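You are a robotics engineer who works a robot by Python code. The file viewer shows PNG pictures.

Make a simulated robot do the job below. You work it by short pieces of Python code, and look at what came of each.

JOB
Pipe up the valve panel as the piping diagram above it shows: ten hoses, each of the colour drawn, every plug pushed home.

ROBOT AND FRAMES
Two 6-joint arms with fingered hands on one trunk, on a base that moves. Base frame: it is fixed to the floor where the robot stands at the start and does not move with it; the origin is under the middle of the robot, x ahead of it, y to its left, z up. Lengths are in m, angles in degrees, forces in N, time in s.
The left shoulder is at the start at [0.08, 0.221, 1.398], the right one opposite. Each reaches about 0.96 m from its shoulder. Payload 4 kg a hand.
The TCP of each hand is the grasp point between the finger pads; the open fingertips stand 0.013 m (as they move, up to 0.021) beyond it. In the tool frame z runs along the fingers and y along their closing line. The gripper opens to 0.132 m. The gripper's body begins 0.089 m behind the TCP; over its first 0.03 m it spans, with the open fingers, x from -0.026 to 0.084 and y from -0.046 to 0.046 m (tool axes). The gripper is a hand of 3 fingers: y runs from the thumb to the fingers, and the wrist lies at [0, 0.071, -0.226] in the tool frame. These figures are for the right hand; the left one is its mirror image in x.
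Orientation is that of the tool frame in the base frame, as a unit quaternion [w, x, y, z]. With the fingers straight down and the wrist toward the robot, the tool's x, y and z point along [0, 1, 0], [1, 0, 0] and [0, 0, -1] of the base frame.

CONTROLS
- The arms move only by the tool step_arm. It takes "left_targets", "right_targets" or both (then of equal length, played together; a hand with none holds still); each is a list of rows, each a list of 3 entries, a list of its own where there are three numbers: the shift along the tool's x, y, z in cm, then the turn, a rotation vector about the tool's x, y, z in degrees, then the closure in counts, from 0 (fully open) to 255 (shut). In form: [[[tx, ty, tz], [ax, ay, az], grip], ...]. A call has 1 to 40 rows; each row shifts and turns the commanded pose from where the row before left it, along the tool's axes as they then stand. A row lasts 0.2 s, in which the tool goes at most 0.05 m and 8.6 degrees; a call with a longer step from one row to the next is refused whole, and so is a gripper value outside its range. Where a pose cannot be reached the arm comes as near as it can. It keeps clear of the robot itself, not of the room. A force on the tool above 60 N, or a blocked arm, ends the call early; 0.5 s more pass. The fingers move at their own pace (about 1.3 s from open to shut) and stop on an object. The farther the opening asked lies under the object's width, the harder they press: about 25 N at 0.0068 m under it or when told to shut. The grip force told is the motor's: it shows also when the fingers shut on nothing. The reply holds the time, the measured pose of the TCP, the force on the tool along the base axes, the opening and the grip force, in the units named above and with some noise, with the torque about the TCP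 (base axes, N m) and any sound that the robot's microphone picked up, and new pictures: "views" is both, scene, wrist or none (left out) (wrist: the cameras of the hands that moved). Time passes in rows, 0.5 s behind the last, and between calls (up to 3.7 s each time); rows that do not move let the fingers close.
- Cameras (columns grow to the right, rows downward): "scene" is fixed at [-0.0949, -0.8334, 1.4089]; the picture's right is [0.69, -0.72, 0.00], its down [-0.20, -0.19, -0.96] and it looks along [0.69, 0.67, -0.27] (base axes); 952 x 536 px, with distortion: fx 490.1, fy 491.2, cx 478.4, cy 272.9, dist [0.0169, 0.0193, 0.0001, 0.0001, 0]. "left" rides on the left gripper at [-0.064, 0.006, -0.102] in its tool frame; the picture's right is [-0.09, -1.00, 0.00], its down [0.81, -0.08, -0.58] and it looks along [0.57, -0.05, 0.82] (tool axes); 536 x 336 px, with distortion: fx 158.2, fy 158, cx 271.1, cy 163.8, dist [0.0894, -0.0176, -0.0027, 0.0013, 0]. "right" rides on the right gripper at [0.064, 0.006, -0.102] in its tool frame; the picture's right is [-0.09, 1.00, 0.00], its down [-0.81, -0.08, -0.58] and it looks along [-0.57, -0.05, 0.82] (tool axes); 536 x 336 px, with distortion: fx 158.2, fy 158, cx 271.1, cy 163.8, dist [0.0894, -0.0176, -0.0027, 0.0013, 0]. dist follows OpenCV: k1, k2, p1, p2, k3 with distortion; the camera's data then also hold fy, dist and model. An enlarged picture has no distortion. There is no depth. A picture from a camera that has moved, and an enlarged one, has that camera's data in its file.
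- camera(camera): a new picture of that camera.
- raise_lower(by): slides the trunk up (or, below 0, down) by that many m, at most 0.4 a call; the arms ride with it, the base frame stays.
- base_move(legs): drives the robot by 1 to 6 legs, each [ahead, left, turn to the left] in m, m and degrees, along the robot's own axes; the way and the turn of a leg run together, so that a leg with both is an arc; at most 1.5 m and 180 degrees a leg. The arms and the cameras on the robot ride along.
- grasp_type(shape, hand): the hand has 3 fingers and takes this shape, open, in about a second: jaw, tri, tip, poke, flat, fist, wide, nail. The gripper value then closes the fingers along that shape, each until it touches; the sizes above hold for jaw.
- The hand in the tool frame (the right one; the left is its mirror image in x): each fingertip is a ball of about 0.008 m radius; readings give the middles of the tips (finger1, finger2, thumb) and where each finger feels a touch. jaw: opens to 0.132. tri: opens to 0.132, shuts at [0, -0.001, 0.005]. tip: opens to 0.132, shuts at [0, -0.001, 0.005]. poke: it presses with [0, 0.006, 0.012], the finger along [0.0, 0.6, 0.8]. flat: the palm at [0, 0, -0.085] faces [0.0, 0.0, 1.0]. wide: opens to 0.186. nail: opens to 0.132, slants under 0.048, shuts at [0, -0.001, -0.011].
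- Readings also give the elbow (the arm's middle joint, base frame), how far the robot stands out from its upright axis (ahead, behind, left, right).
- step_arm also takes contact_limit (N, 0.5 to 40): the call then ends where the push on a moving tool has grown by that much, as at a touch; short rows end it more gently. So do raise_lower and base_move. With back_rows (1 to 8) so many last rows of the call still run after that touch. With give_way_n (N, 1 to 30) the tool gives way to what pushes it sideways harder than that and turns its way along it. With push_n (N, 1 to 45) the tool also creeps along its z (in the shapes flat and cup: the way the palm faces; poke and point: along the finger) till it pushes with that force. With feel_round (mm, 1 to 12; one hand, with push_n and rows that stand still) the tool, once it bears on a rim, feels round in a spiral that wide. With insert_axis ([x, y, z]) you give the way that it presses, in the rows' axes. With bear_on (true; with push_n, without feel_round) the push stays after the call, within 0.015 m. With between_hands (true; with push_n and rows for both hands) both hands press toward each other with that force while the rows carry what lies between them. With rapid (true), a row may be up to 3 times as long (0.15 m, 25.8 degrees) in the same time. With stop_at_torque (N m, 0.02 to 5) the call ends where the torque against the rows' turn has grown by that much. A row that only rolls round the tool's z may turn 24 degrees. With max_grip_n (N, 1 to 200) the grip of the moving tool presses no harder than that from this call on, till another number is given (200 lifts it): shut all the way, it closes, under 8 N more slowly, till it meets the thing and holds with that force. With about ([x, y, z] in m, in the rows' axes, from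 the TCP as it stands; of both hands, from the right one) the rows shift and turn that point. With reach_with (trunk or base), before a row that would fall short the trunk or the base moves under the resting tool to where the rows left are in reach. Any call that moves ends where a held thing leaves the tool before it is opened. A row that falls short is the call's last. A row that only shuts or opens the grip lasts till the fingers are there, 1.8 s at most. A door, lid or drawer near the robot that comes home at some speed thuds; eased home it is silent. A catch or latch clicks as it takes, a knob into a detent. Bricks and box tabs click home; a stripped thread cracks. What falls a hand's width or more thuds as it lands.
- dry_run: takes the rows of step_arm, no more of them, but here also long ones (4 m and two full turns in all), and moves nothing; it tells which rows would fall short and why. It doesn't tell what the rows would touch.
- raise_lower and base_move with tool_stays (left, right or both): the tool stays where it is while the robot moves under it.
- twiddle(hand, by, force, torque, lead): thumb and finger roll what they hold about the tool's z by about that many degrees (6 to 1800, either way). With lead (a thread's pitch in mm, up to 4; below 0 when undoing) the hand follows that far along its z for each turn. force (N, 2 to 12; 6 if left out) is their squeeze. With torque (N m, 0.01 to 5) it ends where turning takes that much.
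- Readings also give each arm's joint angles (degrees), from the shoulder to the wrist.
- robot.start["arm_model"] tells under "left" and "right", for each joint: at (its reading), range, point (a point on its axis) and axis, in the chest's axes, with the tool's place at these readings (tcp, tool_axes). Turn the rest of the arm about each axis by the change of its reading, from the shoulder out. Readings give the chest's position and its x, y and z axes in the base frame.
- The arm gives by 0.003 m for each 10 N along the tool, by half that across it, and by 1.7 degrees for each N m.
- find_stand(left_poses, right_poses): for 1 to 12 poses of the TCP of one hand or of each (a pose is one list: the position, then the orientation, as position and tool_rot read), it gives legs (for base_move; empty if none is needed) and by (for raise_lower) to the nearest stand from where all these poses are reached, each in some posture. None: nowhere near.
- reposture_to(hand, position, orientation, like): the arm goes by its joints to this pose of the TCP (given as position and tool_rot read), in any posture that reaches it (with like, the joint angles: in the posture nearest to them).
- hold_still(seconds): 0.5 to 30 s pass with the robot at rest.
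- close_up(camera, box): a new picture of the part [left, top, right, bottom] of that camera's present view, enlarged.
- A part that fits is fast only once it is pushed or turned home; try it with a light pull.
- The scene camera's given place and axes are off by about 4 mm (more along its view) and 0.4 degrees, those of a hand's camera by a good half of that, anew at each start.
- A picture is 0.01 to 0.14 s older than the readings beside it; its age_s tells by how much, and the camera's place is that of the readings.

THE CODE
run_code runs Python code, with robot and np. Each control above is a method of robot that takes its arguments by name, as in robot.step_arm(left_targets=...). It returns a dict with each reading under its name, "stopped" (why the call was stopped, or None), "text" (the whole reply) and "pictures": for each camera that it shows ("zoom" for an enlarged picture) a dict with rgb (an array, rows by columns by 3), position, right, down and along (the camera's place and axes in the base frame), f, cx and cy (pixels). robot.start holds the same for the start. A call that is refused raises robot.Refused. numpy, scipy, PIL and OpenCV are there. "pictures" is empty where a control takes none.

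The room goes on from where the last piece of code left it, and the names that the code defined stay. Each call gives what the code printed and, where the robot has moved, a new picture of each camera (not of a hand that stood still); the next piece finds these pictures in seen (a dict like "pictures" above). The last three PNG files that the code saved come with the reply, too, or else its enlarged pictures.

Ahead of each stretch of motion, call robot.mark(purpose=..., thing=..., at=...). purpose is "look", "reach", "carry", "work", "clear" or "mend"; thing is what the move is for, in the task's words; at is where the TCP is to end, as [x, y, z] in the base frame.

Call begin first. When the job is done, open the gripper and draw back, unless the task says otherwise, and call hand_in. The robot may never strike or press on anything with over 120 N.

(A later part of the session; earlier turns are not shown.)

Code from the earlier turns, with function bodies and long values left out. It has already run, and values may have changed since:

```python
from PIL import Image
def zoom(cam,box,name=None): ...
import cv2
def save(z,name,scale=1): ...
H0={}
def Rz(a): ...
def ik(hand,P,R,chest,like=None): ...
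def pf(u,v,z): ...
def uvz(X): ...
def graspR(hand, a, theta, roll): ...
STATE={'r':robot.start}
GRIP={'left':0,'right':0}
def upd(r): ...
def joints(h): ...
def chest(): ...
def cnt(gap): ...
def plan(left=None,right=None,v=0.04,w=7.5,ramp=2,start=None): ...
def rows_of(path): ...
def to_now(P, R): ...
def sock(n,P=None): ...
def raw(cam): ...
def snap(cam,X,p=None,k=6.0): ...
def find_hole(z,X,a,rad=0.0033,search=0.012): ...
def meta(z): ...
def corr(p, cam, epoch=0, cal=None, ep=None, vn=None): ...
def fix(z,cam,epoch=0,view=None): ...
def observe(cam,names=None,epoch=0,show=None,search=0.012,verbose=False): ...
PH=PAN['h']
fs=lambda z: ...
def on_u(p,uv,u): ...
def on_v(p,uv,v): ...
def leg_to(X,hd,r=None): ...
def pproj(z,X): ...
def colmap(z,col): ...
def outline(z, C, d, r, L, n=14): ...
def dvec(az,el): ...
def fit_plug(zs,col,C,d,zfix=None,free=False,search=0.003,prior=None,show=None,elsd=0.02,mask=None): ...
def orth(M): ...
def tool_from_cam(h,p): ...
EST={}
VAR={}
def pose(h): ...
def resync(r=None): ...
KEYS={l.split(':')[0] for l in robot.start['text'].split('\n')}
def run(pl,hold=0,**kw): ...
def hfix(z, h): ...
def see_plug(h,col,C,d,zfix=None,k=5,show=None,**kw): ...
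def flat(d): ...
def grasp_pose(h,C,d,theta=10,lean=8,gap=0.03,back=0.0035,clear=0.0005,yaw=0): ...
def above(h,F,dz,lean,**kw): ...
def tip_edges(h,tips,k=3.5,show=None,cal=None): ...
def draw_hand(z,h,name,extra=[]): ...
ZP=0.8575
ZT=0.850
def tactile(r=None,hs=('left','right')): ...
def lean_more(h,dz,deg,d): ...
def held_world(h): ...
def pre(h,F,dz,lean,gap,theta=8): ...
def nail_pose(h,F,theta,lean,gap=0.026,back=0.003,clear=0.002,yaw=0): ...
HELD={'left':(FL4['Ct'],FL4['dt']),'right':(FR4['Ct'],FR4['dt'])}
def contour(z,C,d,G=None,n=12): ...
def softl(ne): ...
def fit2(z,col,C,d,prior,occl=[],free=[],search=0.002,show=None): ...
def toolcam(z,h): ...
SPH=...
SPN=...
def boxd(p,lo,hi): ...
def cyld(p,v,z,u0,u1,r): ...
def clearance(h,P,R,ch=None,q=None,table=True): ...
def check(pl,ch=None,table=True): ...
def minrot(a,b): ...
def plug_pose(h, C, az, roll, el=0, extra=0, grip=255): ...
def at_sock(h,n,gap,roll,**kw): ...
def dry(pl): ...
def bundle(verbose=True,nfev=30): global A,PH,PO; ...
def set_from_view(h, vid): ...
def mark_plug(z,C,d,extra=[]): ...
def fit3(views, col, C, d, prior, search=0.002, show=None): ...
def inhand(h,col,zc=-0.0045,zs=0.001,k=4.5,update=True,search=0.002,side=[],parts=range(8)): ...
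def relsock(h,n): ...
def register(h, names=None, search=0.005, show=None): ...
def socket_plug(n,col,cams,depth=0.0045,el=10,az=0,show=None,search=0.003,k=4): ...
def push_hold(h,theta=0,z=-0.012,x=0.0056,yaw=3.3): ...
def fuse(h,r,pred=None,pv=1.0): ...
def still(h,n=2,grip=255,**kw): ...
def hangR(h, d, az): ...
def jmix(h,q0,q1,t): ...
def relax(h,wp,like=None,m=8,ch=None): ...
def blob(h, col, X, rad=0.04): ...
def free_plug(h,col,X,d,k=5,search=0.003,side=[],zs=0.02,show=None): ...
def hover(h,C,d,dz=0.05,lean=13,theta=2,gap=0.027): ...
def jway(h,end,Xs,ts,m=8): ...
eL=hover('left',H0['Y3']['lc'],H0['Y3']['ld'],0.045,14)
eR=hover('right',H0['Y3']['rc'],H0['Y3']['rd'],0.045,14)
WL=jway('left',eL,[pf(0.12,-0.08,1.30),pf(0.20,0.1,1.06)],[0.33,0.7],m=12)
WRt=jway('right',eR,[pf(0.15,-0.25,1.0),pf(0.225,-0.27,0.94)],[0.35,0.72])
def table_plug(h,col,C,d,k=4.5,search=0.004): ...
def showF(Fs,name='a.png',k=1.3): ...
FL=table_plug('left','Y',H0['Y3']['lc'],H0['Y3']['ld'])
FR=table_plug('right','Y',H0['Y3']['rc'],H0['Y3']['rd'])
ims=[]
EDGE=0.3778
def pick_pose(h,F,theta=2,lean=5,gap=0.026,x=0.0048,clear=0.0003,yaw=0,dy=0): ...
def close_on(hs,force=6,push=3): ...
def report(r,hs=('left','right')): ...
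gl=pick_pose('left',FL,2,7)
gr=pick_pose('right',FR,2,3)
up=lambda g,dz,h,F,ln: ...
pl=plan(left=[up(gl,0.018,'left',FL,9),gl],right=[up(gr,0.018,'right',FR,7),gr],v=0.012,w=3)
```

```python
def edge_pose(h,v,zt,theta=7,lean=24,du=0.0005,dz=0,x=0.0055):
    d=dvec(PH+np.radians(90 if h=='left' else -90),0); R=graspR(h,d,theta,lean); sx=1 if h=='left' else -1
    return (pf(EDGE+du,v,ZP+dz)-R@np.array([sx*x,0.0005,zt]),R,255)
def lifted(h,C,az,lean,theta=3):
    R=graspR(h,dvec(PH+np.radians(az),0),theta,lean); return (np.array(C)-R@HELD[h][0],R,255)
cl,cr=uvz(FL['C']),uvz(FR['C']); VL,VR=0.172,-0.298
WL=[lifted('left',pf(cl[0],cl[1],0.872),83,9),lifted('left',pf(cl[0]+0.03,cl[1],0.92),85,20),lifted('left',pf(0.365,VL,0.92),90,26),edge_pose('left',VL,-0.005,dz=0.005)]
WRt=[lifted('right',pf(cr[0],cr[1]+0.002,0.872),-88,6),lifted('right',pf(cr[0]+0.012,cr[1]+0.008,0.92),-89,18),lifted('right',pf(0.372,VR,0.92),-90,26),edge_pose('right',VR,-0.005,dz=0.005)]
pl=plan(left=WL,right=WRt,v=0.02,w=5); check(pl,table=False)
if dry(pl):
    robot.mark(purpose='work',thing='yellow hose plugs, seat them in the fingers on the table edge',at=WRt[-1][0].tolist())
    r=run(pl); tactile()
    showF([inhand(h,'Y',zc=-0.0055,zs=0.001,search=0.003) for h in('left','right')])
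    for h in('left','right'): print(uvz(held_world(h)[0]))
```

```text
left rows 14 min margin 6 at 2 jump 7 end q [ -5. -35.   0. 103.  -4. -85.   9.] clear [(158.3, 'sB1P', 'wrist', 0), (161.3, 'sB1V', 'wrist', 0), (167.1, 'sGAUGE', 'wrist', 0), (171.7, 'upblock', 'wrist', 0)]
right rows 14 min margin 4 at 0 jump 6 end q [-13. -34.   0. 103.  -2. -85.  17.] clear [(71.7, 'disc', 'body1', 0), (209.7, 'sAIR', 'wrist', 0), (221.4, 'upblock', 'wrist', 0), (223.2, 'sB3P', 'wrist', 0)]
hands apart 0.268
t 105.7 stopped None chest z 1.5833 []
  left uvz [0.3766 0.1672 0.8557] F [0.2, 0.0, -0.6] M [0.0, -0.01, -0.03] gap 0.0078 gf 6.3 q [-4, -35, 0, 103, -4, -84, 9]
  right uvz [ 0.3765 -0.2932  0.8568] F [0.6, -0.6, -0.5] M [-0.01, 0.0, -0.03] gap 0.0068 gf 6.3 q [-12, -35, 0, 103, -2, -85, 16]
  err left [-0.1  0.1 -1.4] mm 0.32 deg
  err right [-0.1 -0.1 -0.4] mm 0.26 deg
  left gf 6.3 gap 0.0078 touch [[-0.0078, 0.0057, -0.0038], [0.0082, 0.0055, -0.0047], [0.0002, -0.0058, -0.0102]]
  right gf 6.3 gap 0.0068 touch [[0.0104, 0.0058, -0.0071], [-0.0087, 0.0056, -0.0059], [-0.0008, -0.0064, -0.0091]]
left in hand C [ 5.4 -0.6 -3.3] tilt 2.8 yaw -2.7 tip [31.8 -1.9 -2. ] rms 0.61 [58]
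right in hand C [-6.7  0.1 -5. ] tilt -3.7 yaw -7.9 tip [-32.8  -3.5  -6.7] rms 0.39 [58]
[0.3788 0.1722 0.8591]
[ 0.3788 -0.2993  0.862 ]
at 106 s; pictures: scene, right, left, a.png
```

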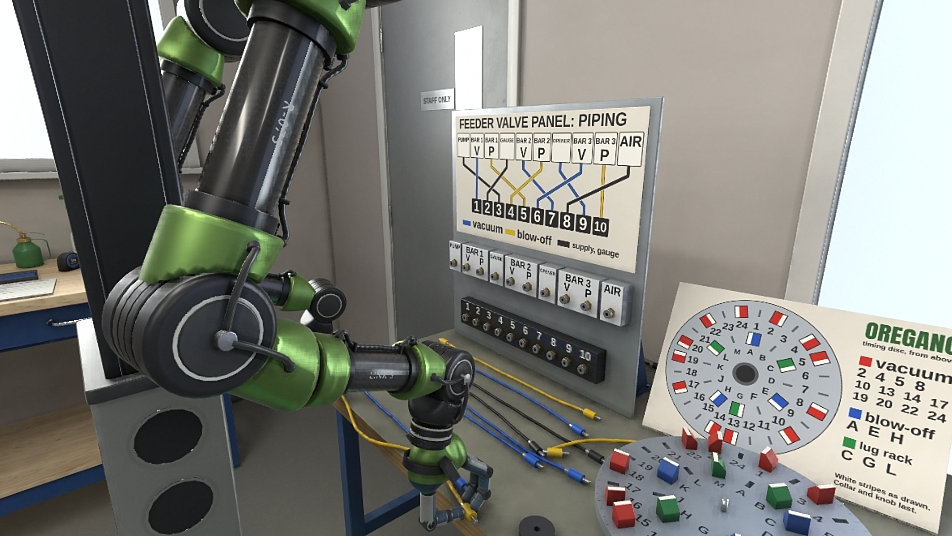

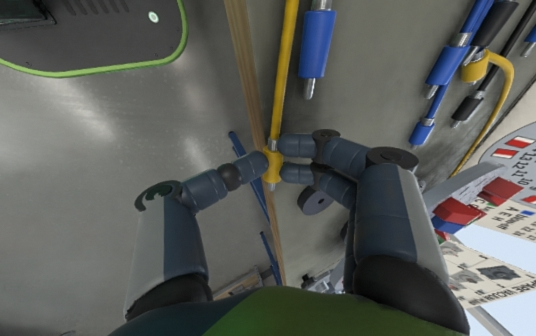

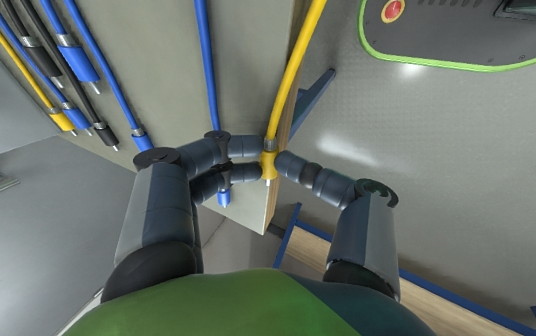

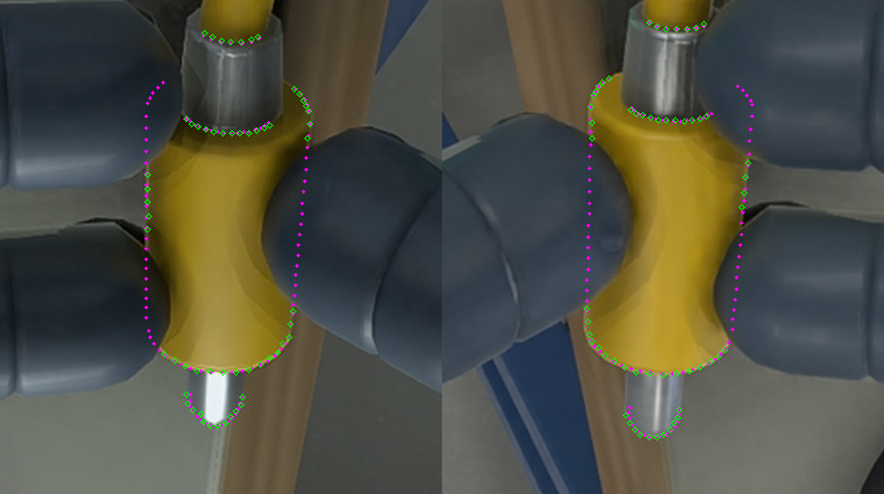

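```python
pl=plan(left=[edge_pose('left',VL,-0.0128)],right=[edge_pose('right',VR,-0.0128)],v=0.003,w=2,ramp=1); check(pl,table=False)
r=run(pl); tactile(); print(r['left_fingertips'],r['right_fingertips'])
for h in('left','right'):
    sx=1 if h=='left' else -1; HELD[h]=(np.array([sx*0.006,0.0005,-0.0115]),np.array([sx*0.99,-0.08,0.12]))
showF([inhand(h,'Y',zc=-0.0115,zs=0.0015,search=0.003) for h in('left','right')])
for h in('left','right'): print(uvz(held_world(h)[0]),held_world(h)[1])
save(snap('scene',held_world('right')[0],fs(raw('scene')),k=10),'b.png')
```

```text
left rows 6 min margin 31 at 0 jump 1 end q [ -4. -34.   0. 100.  -4. -83.   9.] clear [(318.2, 's2', 'rk', 6), (319.7, 's1', 'fk', 6), (320.3, 's3', 'rk', 6), (327.6, 's4', 'rk', 6)]
right rows 6 min margin 30 at 0 jump 1 end q [-12. -33.   0. 100.  -2. -84.  16.] clear [(85.3, 'disc', 'fk', 5), (326.3, 's10', 'rk', 6), (334.2, 'lowblock', 'rk', 6), (338.2, 's9', 'rk', 6)]
hands apart 0.269
t 107.1 stopped None chest z 1.584 []
  left uvz [0.3744 0.168  0.8471] F [-1.9, -0.5, 13.9] M [-0.02, 0.03, -0.03] gap 0.0093 gf 5.8 q [-5, -34, 0, 101, -4, -83, 10]
  right uvz [ 0.3737 -0.294   0.8467] F [-1.6, -0.6, 14.5] M [0.09, -0.04, -0.02] gap 0.0083 gf 6.4 q [-12, -34, 0, 101, -2, -84, 16]
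  err left [-1.1  0.1  2. ] mm 0.42 deg
  err right [-0.4  0.1  1.6] mm 0.15 deg
  left gf 5.8 gap 0.0093 touch [[-0.0077, 0.0086, -0.0065], [0.0115, 0.007, -0.0082], [0.0004, -0.0063, -0.0096]]
  right gf 6.4 gap 0.0083 touch [[0.0121, 0.0076, -0.0102], [-0.0101, 0.0058, -0.0079], [-0.0015, -0.005, -0.0113]]
[[-0.0127, 0.0122, -0.0117], [0.0121, 0.0118, -0.0112], [0.0001, -0.0118, -0.0126]] [[0.0121, 0.0115, -0.0118], [-0.012, 0.0115, -0.0112], [-0.0003, -0.0114, -0.0128]]
code37:7: RuntimeWarning: invalid value encountered in arccos
  al=np.arccos(r/D); S=[]
left in hand C [  4.8   0.3 -10.7] tilt 25.9 yaw -0.7 tip [28.5 -0.1  0.8] rms 0.48 [28]
right in hand C [-5.8  0.9 -7.7] tilt 3.3 yaw -8.2 tip [-31.9  -2.8  -6.2] rms 0.44 [53]
[0.3787 0.1714 0.8574] [ 0.2223  0.9296 -0.294 ]
[ 0.3762 -0.2989  0.8547] [-0.2587 -0.9659 -0.0008]
at 107 s; pictures: scene, right, left, a.png, b.png
```

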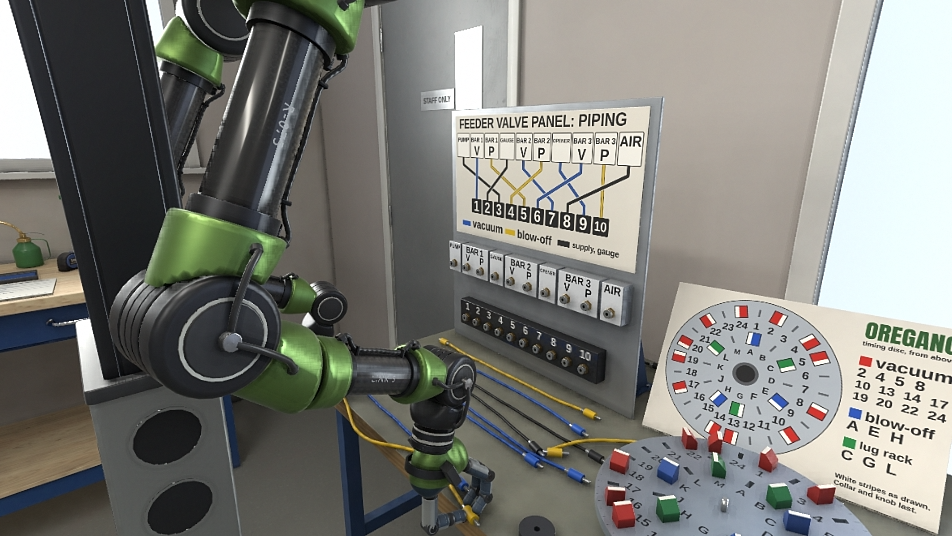

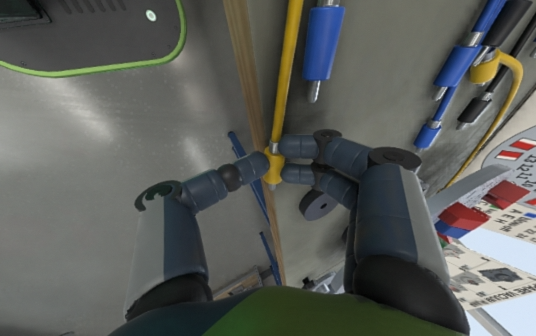

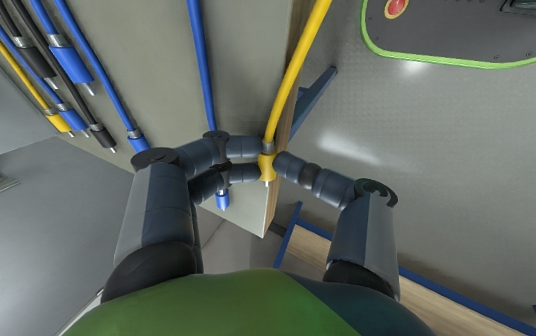

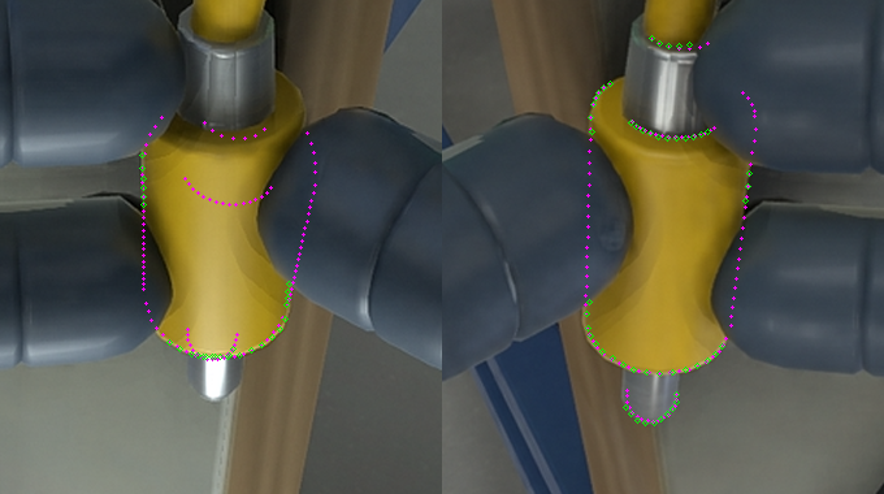

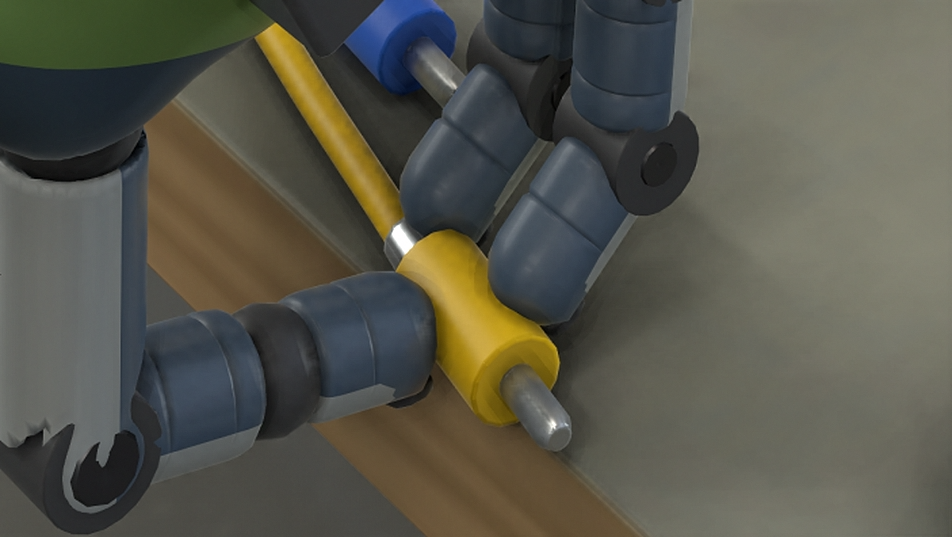

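```python
def both_still(n=2,grip=255,hs=('left','right'),**kw):
    r=upd(robot.step_arm(**{h+'_targets':[[[0,0,0],[0,0,0],grip]]*n for h in hs},**kw))
    for h in hs: GRIP[h]=grip; fuse(h,r,EST[h][0],VAR[h]+0.0004**2)
    report(r,hs); tactile(hs=hs); return r
r=upd(robot.hold_still(seconds=0.6)); report(r); tactile()
HELD['left']=(np.array([0.005,0,-0.0065]),np.array([0.995,-0.04,0.08]))
Fa=[inhand(h,'Y',zc=-0.0075,zs=0.0015,search=0.002) for h in('left','right')]
both_still(3,max_grip_n=2.5)
Fb=[inhand(h,'Y',zc=-0.009,zs=0.002,search=0.003) for h in('left','right')]; showF(Fa+Fb,k=1.1)
for h in('left','right'): print(uvz(held_world(h)[0]),held_world(h)[1])
```

```text
t 107.7 stopped None chest z 1.5838 ['left_mean force: [-1.76, 0.72, 13.23]', 'right_mean force: [-2.14, -1.18, 14.26]']
  left uvz [0.3744 0.168  0.8471] F [-2.2, 0.8, 12.6] M [0.03, 0.03, -0.02] gap 0.0095 gf 6.1 q [-5, -34, 0, 101, -4, -83, 10]
  right uvz [ 0.3737 -0.294   0.8467] F [-1.9, -2.4, 14.7] M [0.11, 0.0, 0.03] gap 0.0084 gf 6.3 q [-12, -34, 0, 101, -2, -84, 16]
  left gf 6.1 gap 0.0095 touch [[-0.008, 0.0081, -0.0079], [0.0114, 0.0071, -0.0081], [0.0003, -0.0061, -0.0097]]
  right gf 6.3 gap 0.0084 touch [[0.0117, 0.0067, -0.0101], [-0.0106, 0.0054, -0.0078], [-0.0009, -0.0049, -0.0108]]
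left in hand C [ 6.1  0.7 -5.5] tilt 5.6 yaw -3.0 tip [32.3 -0.7 -3. ] rms 0.57 [57]
right in hand C [-6.3  0.9 -7.2] tilt 2.9 yaw -8.2 tip [-32.4  -2.9  -5.9] rms 0.47 [54]
t 108.8 stopped None chest z 1.5837 ['left_mean force: [-1.43, 0.07, 11.4]', 'right_mean force: [-2.1, -1.4, 13.65]']
  left uvz [0.3749 0.168  0.8478] F [-1.6, 0.6, 10.8] M [0.03, 0.02, 0.01] gap 0.0098 gf 2.4 q [-5, -34, 0, 101, -4, -83, 10]
  right uvz [ 0.3739 -0.2939  0.8475] F [-2.5, -1.1, 13.5] M [0.05, 0.0, -0.02] gap 0.0084 gf 2.6 q [-12, -34, 0, 101, -2, -84, 16]
  left gf 2.4 gap 0.0098 touch [[-0.0079, 0.0076, -0.0092], [0.0106, 0.0073, -0.0093], [-0.0007, -0.0059, -0.0096]]
  right gf 2.6 gap 0.0084 touch [[0.0117, 0.0073, -0.0103], [-0.0101, 0.0064, -0.0086], [-0.0006, -0.0049, -0.0107]]
left in hand C [ 6.5  0.8 -5.6] tilt 5.5 yaw -3.0 tip [32.7 -0.5 -3.1] rms 0.49 [57]
right in hand C [-6.3  0.8 -7.3] tilt 2.8 yaw -8.1 tip [-32.4  -2.9  -6. ] rms 0.54 [55]
[0.3767 0.1737 0.854 ] [0.0493 0.9987 0.0087]
[ 0.3763 -0.2993  0.8552] [-0.2608 -0.9654  0.0082]
at 109 s; pictures: scene, a.png
```

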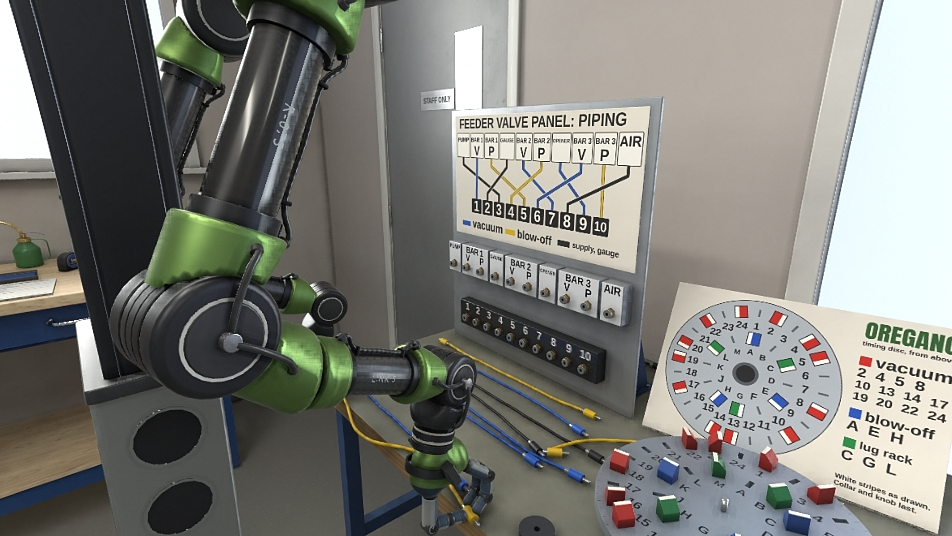

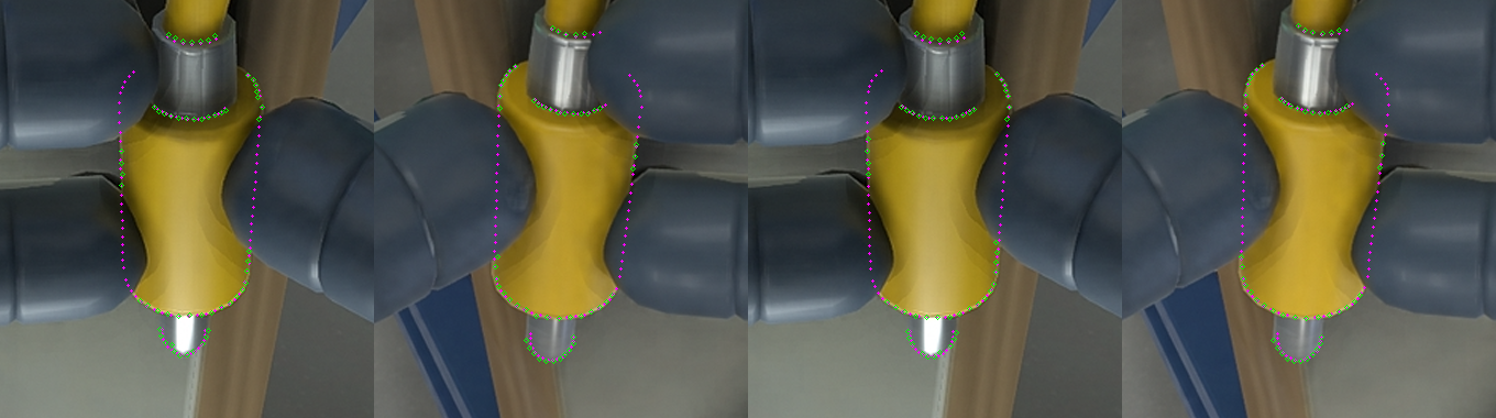

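```python
g=cnt(0.018)
rows={}
for h in('left','right'):
    P,R=pose(h); up_=(R.T@np.array([0,0,0.0008]))*100
    rows[h+'_targets']=[[[0,0,0],[0,0,0],g],[up_.tolist(),[0,0,0],g],[[0,0,0],[0,0,0],g]]
r=upd(robot.step_arm(**rows,max_grip_n=6)); GRIP.update(left=g,right=g)
for h,v in(('left',VL),('right',VR)): fuse(h,r,edge_pose(h,v,-0.0128)[0]+[0,0,0.0008],0.0005**2)
report(r); tactile()
for h in('left','right'):
    sx=1 if h=='left' else -1; HELD[h]=(np.array([sx*0.0058,0.0005,-0.0115]),np.array([sx*0.99,-0.06,0.11]))
Fb=[inhand(h,'Y',zc=-0.0115,zs=0.002,search=0.004) for h in('left','right')]; showF(Fb)
for h in('left','right'): print(uvz(held_world(h)[0]),held_world(h)[1])
save(snap('scene',held_world('right')[0],fs(raw('scene')),k=10),'b.png')
```

```text
t 111.7 stopped None chest z 1.5833 []
  left uvz [0.3734 0.1686 0.8462] F [0.3, -0.8, 0.4] M [0.01, -0.01, -0.01] gap 0.0173 gf 0.2 q [-5, -34, 0, 100, -4, -83, 10]
  right uvz [ 0.3731 -0.294   0.8456] F [-0.1, 0.1, -0.1] M [-0.02, 0.02, 0.04] gap 0.0184 gf 0.0 q [-12, -34, 0, 100, -2, -84, 16]
  left gf 0.2 gap 0.0173 touch None
  right gf 0.0 gap 0.0184 touch None
left in hand C [ 5.9  0.5 -9.4] tilt 7.7 yaw 1.4 tip [32.1  1.1 -5.9] rms 0.41 [57]
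right in hand C [ -6.5  -2.3 -14.3] tilt -2.2 yaw 1.2 tip [-32.9  -1.7 -15.3] rms 0.36 [23]
[0.377  0.1733 0.8556] [0.1336 0.991  0.005 ]
[ 0.3812 -0.2987  0.8584] [-0.149  -0.9761  0.1579]
at 112 s; pictures: scene, right, left, a.png, b.png
```

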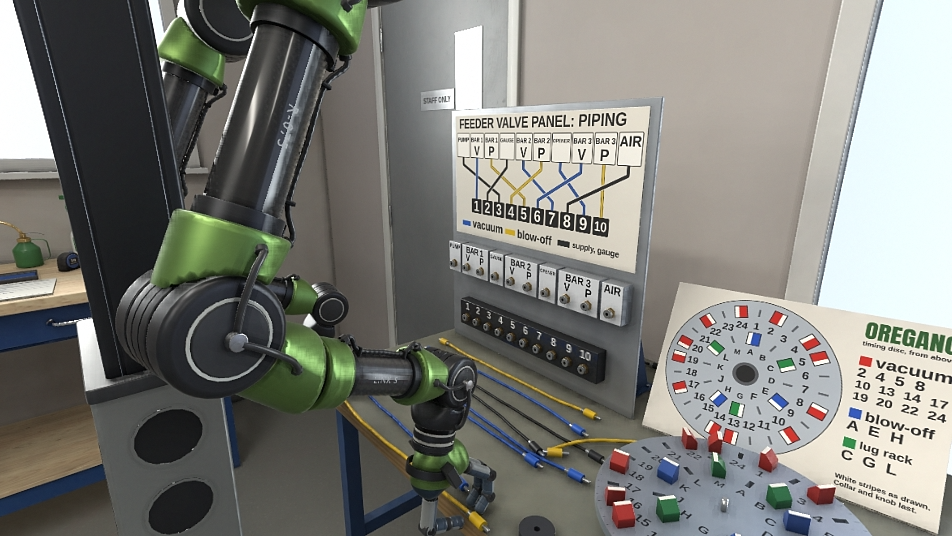

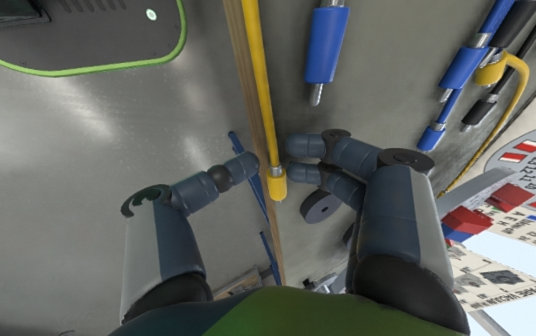

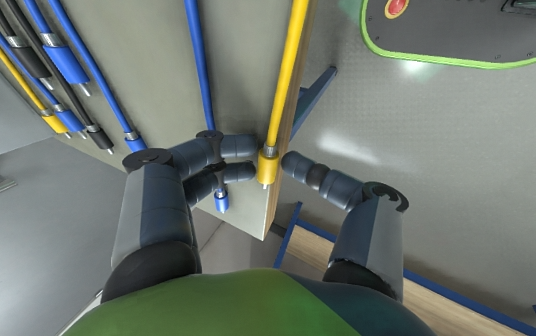

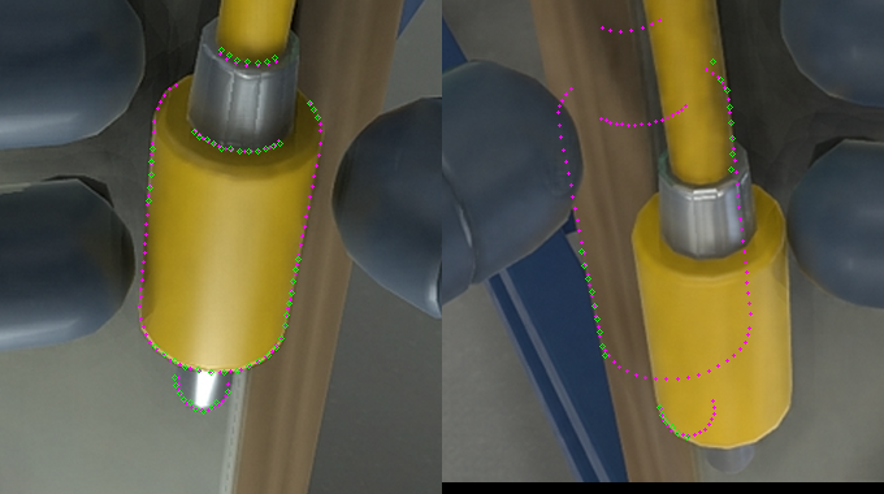

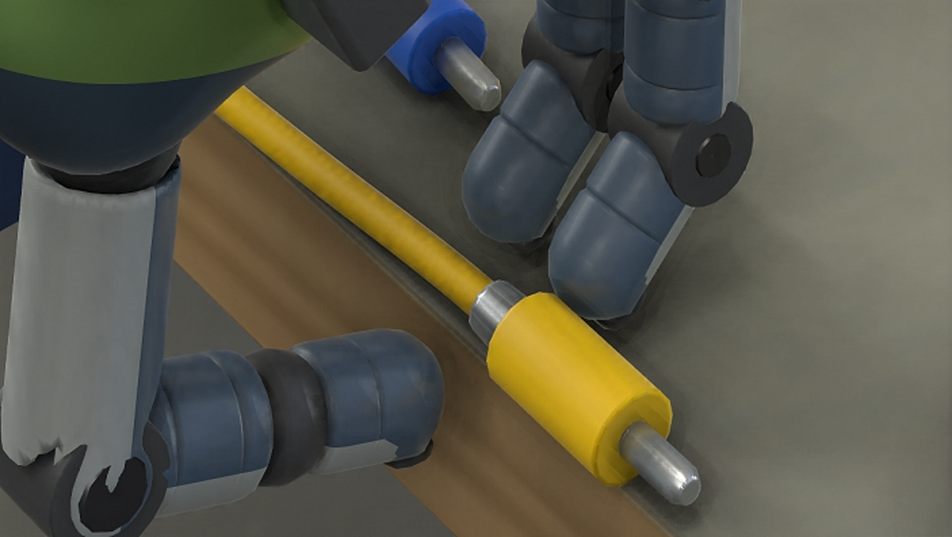

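```python
import inspect, time
names=[k for k,v in globals().items() if inspect.isfunction(v)]
print(STATE['r']['text'])
save(raw('scene'),'s.png',1.5); save(raw('left'),'l.png',2); save(raw('right'),'r.png',2)
```

```text
clock: 111.7
left_position: [0.3847, 0.0655, 0.8463]
left_tool_rot: [0.114, 0.719, 0.66, 0.186]
left_contact_force: [0.3, -0.8, 0.4]
left_moment: [0.01, -0.01, -0.01]
left_finger_gap: 0.0173
left_grasp_force: 0.2
left_shape: nail
left_fingertips: [[-0.0117, 0.0174, -0.0103], [0.012, 0.0181, -0.0099], [0.0005, -0.0178, -0.0123]]
left_joint angles: [-4.8, -34.1, 0.0, 100.3, -4.3, -82.8, 9.9]
left_elbow: [0.0624, 0.1002, 1.2528]
right_position: [0.3365, -0.3943, 0.8449]
right_tool_rot: [0.193, 0.734, 0.644, 0.091]
right_contact_force: [-0.1, 0.1, -0.1]
right_moment: [-0.02, 0.02, 0.04]
right_finger_gap: 0.0184
right_grasp_force: 0.0
right_shape: nail
right_fingertips: [[0.0122, 0.017, -0.0115], [-0.0125, 0.0173, -0.0098], [-0.0003, -0.0185, -0.0119]]
right_joint angles: [-12.3, -33.6, 0.0, 100.1, -2.0, -83.8, 16.5]
right_elbow: [0.0175, -0.3945, 1.2514]
left joints allow a turn about the tool's z of: [160.0, -30.0]
right joints allow a turn about the tool's z of: [40.0, -170.0]
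trunk travel left (down, up): [-0.836, 0.004]
robot x, y, heading: [0.14, -0.1482, -6.2]
stands out: [0.29, 0.29, 0.298, 0.319]
chest position: [0.1362, -0.1477, 1.5833]
chest axes: [[0.9942, -0.1077, -0.0001], [0.1077, 0.9942, 0.0], [0.0001, 0.0, 1.0]]
at 112 s; pictures: s.png, l.png, r.png
```

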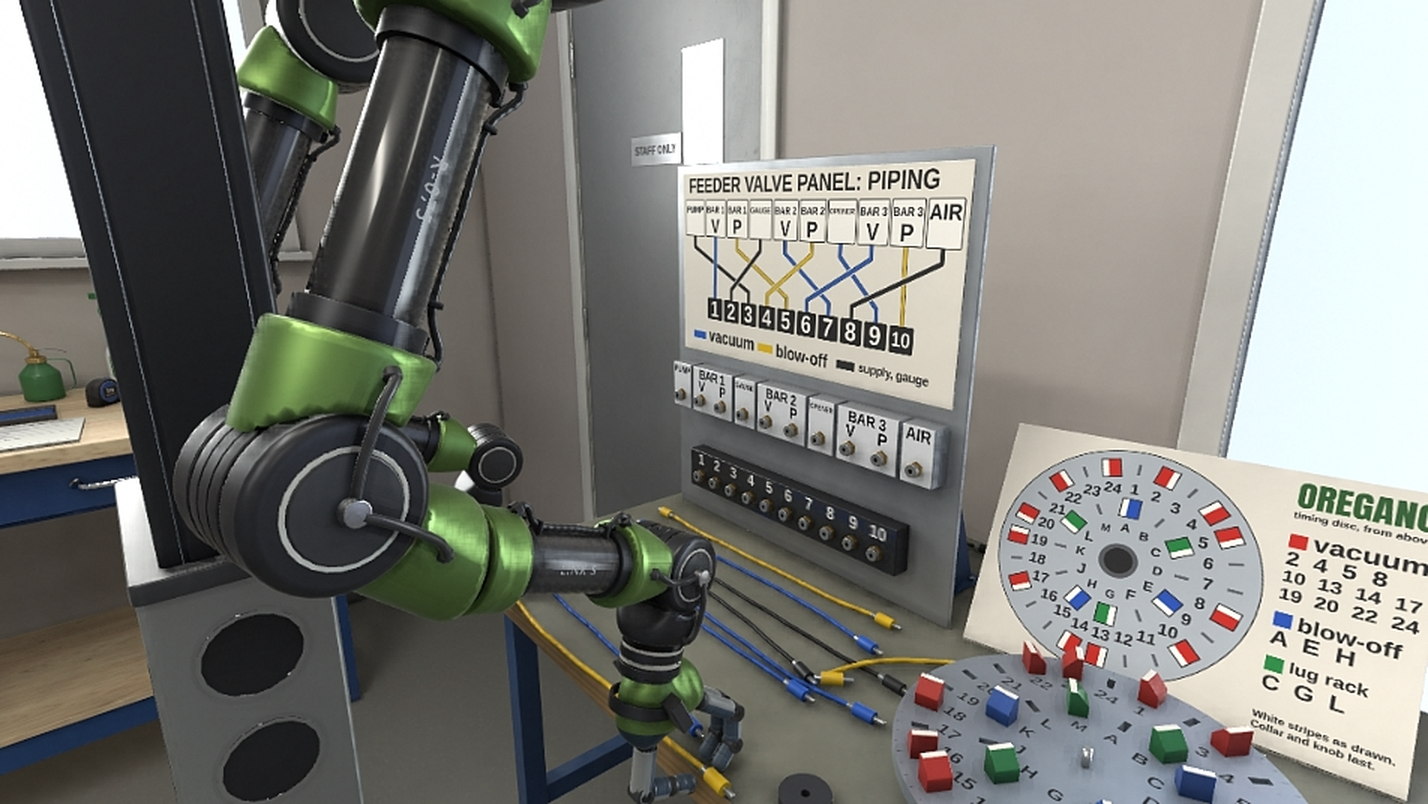

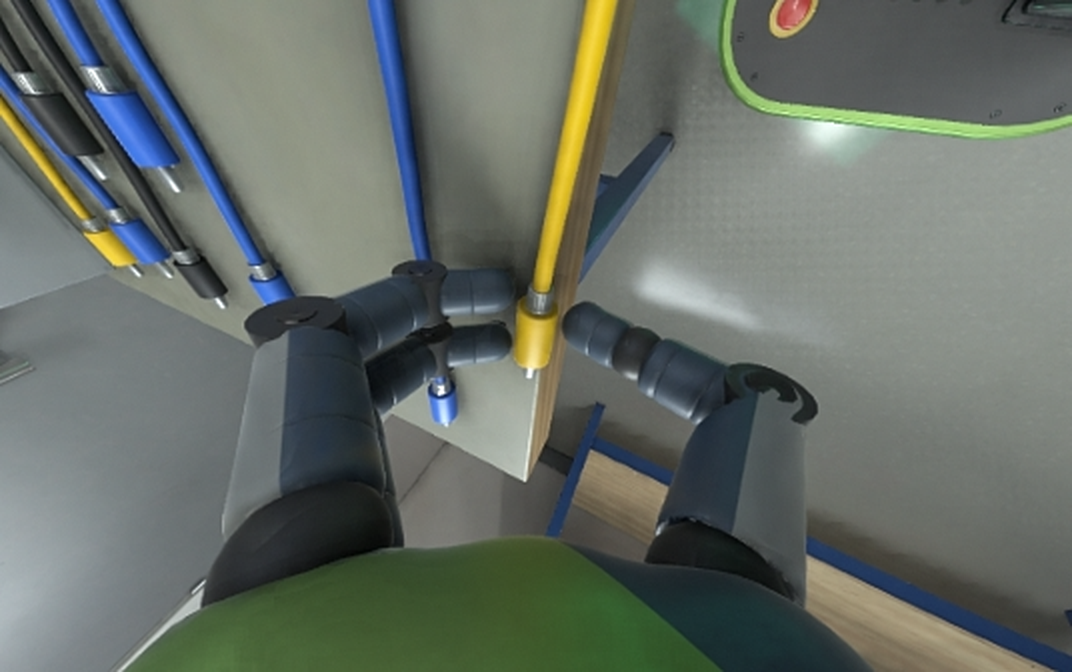

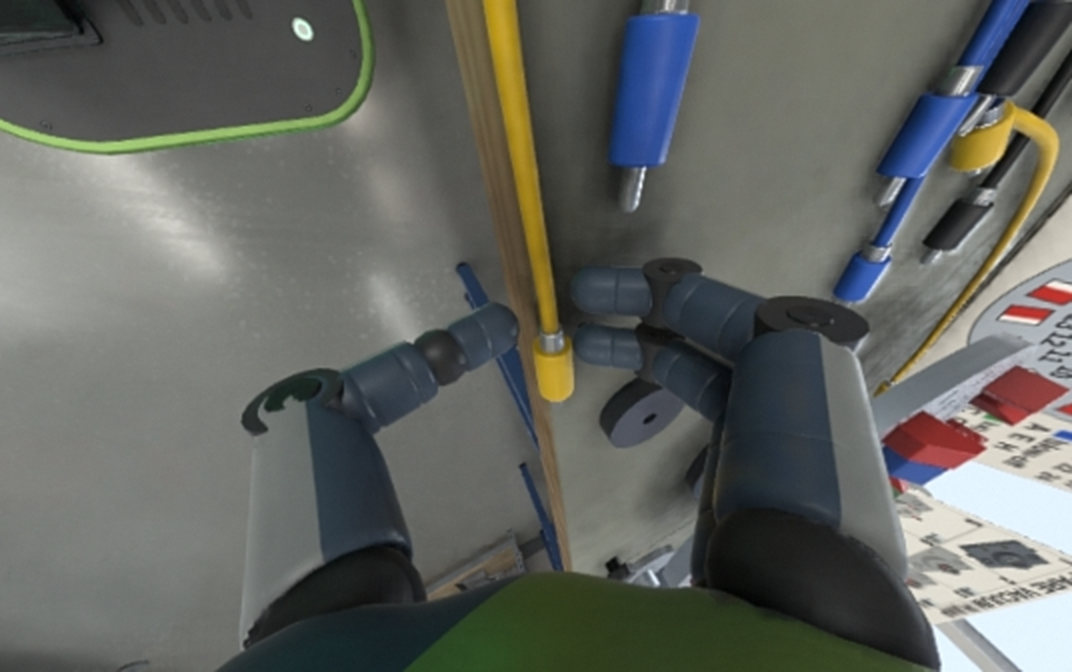

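```python
Fr=table_plug('right','Y',pf(0.374,-0.313,ZP),dvec(PH-np.pi/2,0))
Fl=table_plug('left','Y',pf(0.377,0.173,ZP),dvec(PH+np.pi/2,0))
showF([Fl,Fr])
import os,glob
print(sorted([(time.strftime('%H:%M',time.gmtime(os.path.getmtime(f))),f) for f in glob.glob('*.png')]))
pics=[]
def scan(k,v,d=0):
    if isinstance(v,dict):
        if 'rgb' in v: pics.append((k,v['rgb'].shape))
        elif d<3:
            for kk,vv in list(v.items()): scan(k+'/'+str(kk),vv,d+1)
for k,v in list(globals().items()):
    if not k.startswith('_'): scan(k,v)
print(pics)
save(robot.start['pictures']['right'],'b.png',2)
print(np.round(SPH,4),SPN)
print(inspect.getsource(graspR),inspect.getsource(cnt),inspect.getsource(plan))
```

```text
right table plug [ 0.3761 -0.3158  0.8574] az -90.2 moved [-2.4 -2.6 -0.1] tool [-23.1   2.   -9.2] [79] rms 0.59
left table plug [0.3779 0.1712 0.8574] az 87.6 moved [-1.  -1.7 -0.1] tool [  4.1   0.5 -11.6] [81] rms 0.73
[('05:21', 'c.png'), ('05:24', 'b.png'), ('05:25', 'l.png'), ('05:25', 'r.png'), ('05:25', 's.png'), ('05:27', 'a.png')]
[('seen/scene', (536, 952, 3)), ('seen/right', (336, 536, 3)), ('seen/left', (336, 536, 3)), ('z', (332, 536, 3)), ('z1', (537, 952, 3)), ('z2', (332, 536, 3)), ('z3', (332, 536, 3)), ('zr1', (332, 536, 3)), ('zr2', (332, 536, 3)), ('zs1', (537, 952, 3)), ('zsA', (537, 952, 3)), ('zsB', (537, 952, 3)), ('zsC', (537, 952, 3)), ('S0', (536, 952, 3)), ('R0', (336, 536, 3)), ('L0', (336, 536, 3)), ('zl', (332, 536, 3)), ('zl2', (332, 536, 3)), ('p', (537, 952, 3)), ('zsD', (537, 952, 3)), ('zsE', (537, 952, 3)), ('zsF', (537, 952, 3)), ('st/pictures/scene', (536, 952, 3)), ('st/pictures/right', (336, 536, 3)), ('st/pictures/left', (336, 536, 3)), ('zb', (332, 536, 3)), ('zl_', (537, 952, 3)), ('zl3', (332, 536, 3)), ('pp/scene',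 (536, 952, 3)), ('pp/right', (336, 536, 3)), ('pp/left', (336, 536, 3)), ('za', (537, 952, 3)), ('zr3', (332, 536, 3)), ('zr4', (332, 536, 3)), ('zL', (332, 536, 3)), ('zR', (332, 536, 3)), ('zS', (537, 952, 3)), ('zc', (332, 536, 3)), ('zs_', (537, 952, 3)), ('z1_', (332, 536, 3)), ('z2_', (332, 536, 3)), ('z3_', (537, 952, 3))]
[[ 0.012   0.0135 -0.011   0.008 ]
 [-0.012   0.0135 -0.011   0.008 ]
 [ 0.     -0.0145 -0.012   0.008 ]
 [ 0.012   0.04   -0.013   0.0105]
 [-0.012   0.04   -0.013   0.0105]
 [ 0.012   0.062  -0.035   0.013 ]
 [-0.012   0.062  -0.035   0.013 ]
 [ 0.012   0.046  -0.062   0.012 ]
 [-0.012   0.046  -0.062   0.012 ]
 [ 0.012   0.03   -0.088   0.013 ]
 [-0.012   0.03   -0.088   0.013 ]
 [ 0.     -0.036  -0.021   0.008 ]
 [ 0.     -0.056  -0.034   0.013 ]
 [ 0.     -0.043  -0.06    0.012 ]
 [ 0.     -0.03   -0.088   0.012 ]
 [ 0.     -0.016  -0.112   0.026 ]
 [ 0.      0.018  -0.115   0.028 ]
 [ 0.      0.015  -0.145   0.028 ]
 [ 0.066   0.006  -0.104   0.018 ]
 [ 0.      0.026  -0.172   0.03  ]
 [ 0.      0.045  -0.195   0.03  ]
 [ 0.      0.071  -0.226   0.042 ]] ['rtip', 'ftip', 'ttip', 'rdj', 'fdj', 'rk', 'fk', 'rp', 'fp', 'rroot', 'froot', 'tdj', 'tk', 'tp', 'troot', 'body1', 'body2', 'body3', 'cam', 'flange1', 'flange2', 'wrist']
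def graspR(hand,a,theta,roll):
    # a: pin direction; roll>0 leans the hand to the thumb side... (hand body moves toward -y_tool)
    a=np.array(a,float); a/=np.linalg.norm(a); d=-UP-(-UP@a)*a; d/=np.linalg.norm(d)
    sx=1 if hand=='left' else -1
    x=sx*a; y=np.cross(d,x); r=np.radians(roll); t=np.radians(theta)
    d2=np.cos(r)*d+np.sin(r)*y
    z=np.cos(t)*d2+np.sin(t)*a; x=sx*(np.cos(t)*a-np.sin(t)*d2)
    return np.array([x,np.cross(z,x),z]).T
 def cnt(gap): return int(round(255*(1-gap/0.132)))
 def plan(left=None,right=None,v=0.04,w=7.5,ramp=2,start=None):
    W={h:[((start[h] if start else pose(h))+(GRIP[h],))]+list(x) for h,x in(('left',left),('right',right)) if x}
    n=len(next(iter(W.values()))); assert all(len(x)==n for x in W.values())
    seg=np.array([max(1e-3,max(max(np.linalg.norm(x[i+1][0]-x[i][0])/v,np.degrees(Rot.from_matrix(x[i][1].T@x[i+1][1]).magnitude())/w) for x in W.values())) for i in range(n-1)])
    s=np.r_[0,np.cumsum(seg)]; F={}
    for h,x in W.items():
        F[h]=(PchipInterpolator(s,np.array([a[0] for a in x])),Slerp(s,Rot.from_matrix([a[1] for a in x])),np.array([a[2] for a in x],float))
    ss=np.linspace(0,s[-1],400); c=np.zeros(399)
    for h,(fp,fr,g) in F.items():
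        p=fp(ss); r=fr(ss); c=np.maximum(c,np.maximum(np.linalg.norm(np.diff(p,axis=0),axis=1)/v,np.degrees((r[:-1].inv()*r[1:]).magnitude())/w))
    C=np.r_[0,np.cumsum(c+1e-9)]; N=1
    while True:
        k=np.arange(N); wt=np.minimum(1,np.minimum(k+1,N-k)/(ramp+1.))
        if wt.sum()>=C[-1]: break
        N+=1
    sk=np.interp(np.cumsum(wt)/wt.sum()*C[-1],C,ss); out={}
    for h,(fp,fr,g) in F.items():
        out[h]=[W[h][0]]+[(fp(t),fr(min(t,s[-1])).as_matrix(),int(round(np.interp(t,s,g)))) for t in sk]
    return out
at 112 s; pictures: a.png, b.png
```

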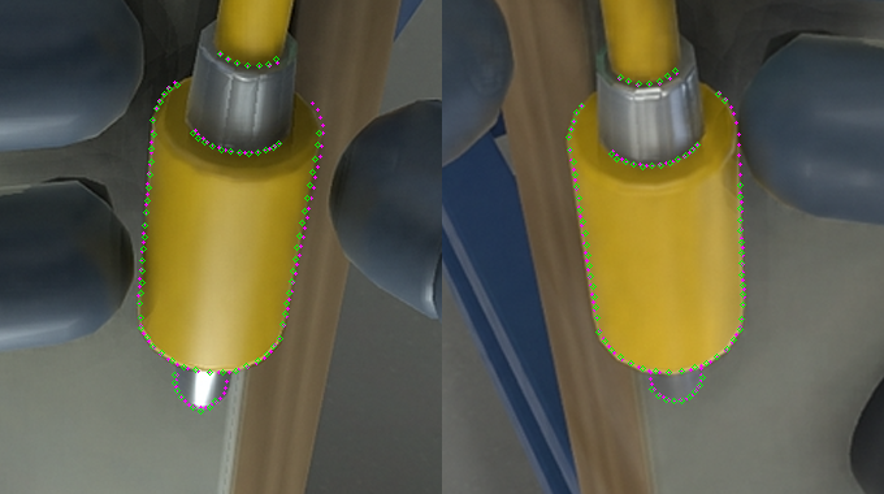

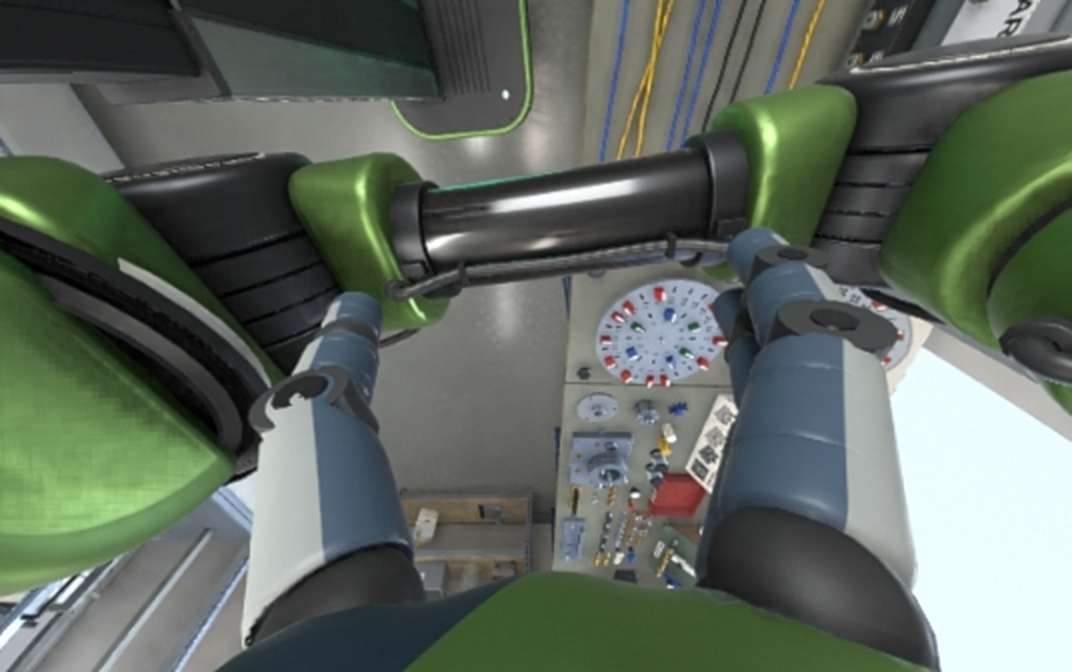

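```python
ks=['z','z2','z3','zr1','zr2','zl','zl2','zb','zl3','zr3','zr4','zL','zR','zc','z1_','z2_']
ims=[cv2.putText(globals()[k]['rgb'].copy(),k,(5,25),0,0.9,(255,0,0),2) for k in ks]
Image.fromarray(np.vstack([np.hstack(ims[i:i+4]) for i in range(0,16,4)])).save('a.png')
ks=['z1','zs1','zl_','za','zS','zs_','z3_','p']
ims=[cv2.putText(cv2.resize(globals()[k]['rgb'],(536,302)),k,(5,25),0,0.9,(255,0,0),2) for k in ks]
Image.fromarray(np.vstack([np.hstack(ims[i:i+4]) for i in range(0,8,4)])).save('b.png')
```

```text
at 112 s; pictures: none, as the robot has not moved
```

View /a.png

```text
The path /a.png does not exist. Please provide a valid path.
```

```python
print(os.getcwd(),[(f,Image.open(f).size) for f in glob.glob('*.png')])
ks=['z','z2','z3','zr1','zr2','zl','zl2','zb','zl3','zr3','zr4','zL']
ims=[cv2.putText(cv2.resize(globals()[k]['rgb'],(400,248)),k,(5,25),0,0.9,(255,0,0),2) for k in ks]
Image.fromarray(np.vstack([np.hstack(ims[i:i+4]) for i in range(0,12,4)])).save('m1.png')
```

```text
/workdir/runs/start0 [('r.png', (1072, 672)), ('a.png', (2144, 1328)), ('c.png', (1072, 672)), ('s.png', (1428, 804)), ('l.png', (1072, 672)), ('b.png', (2144, 604))]
at 112 s; pictures: m1.png
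```

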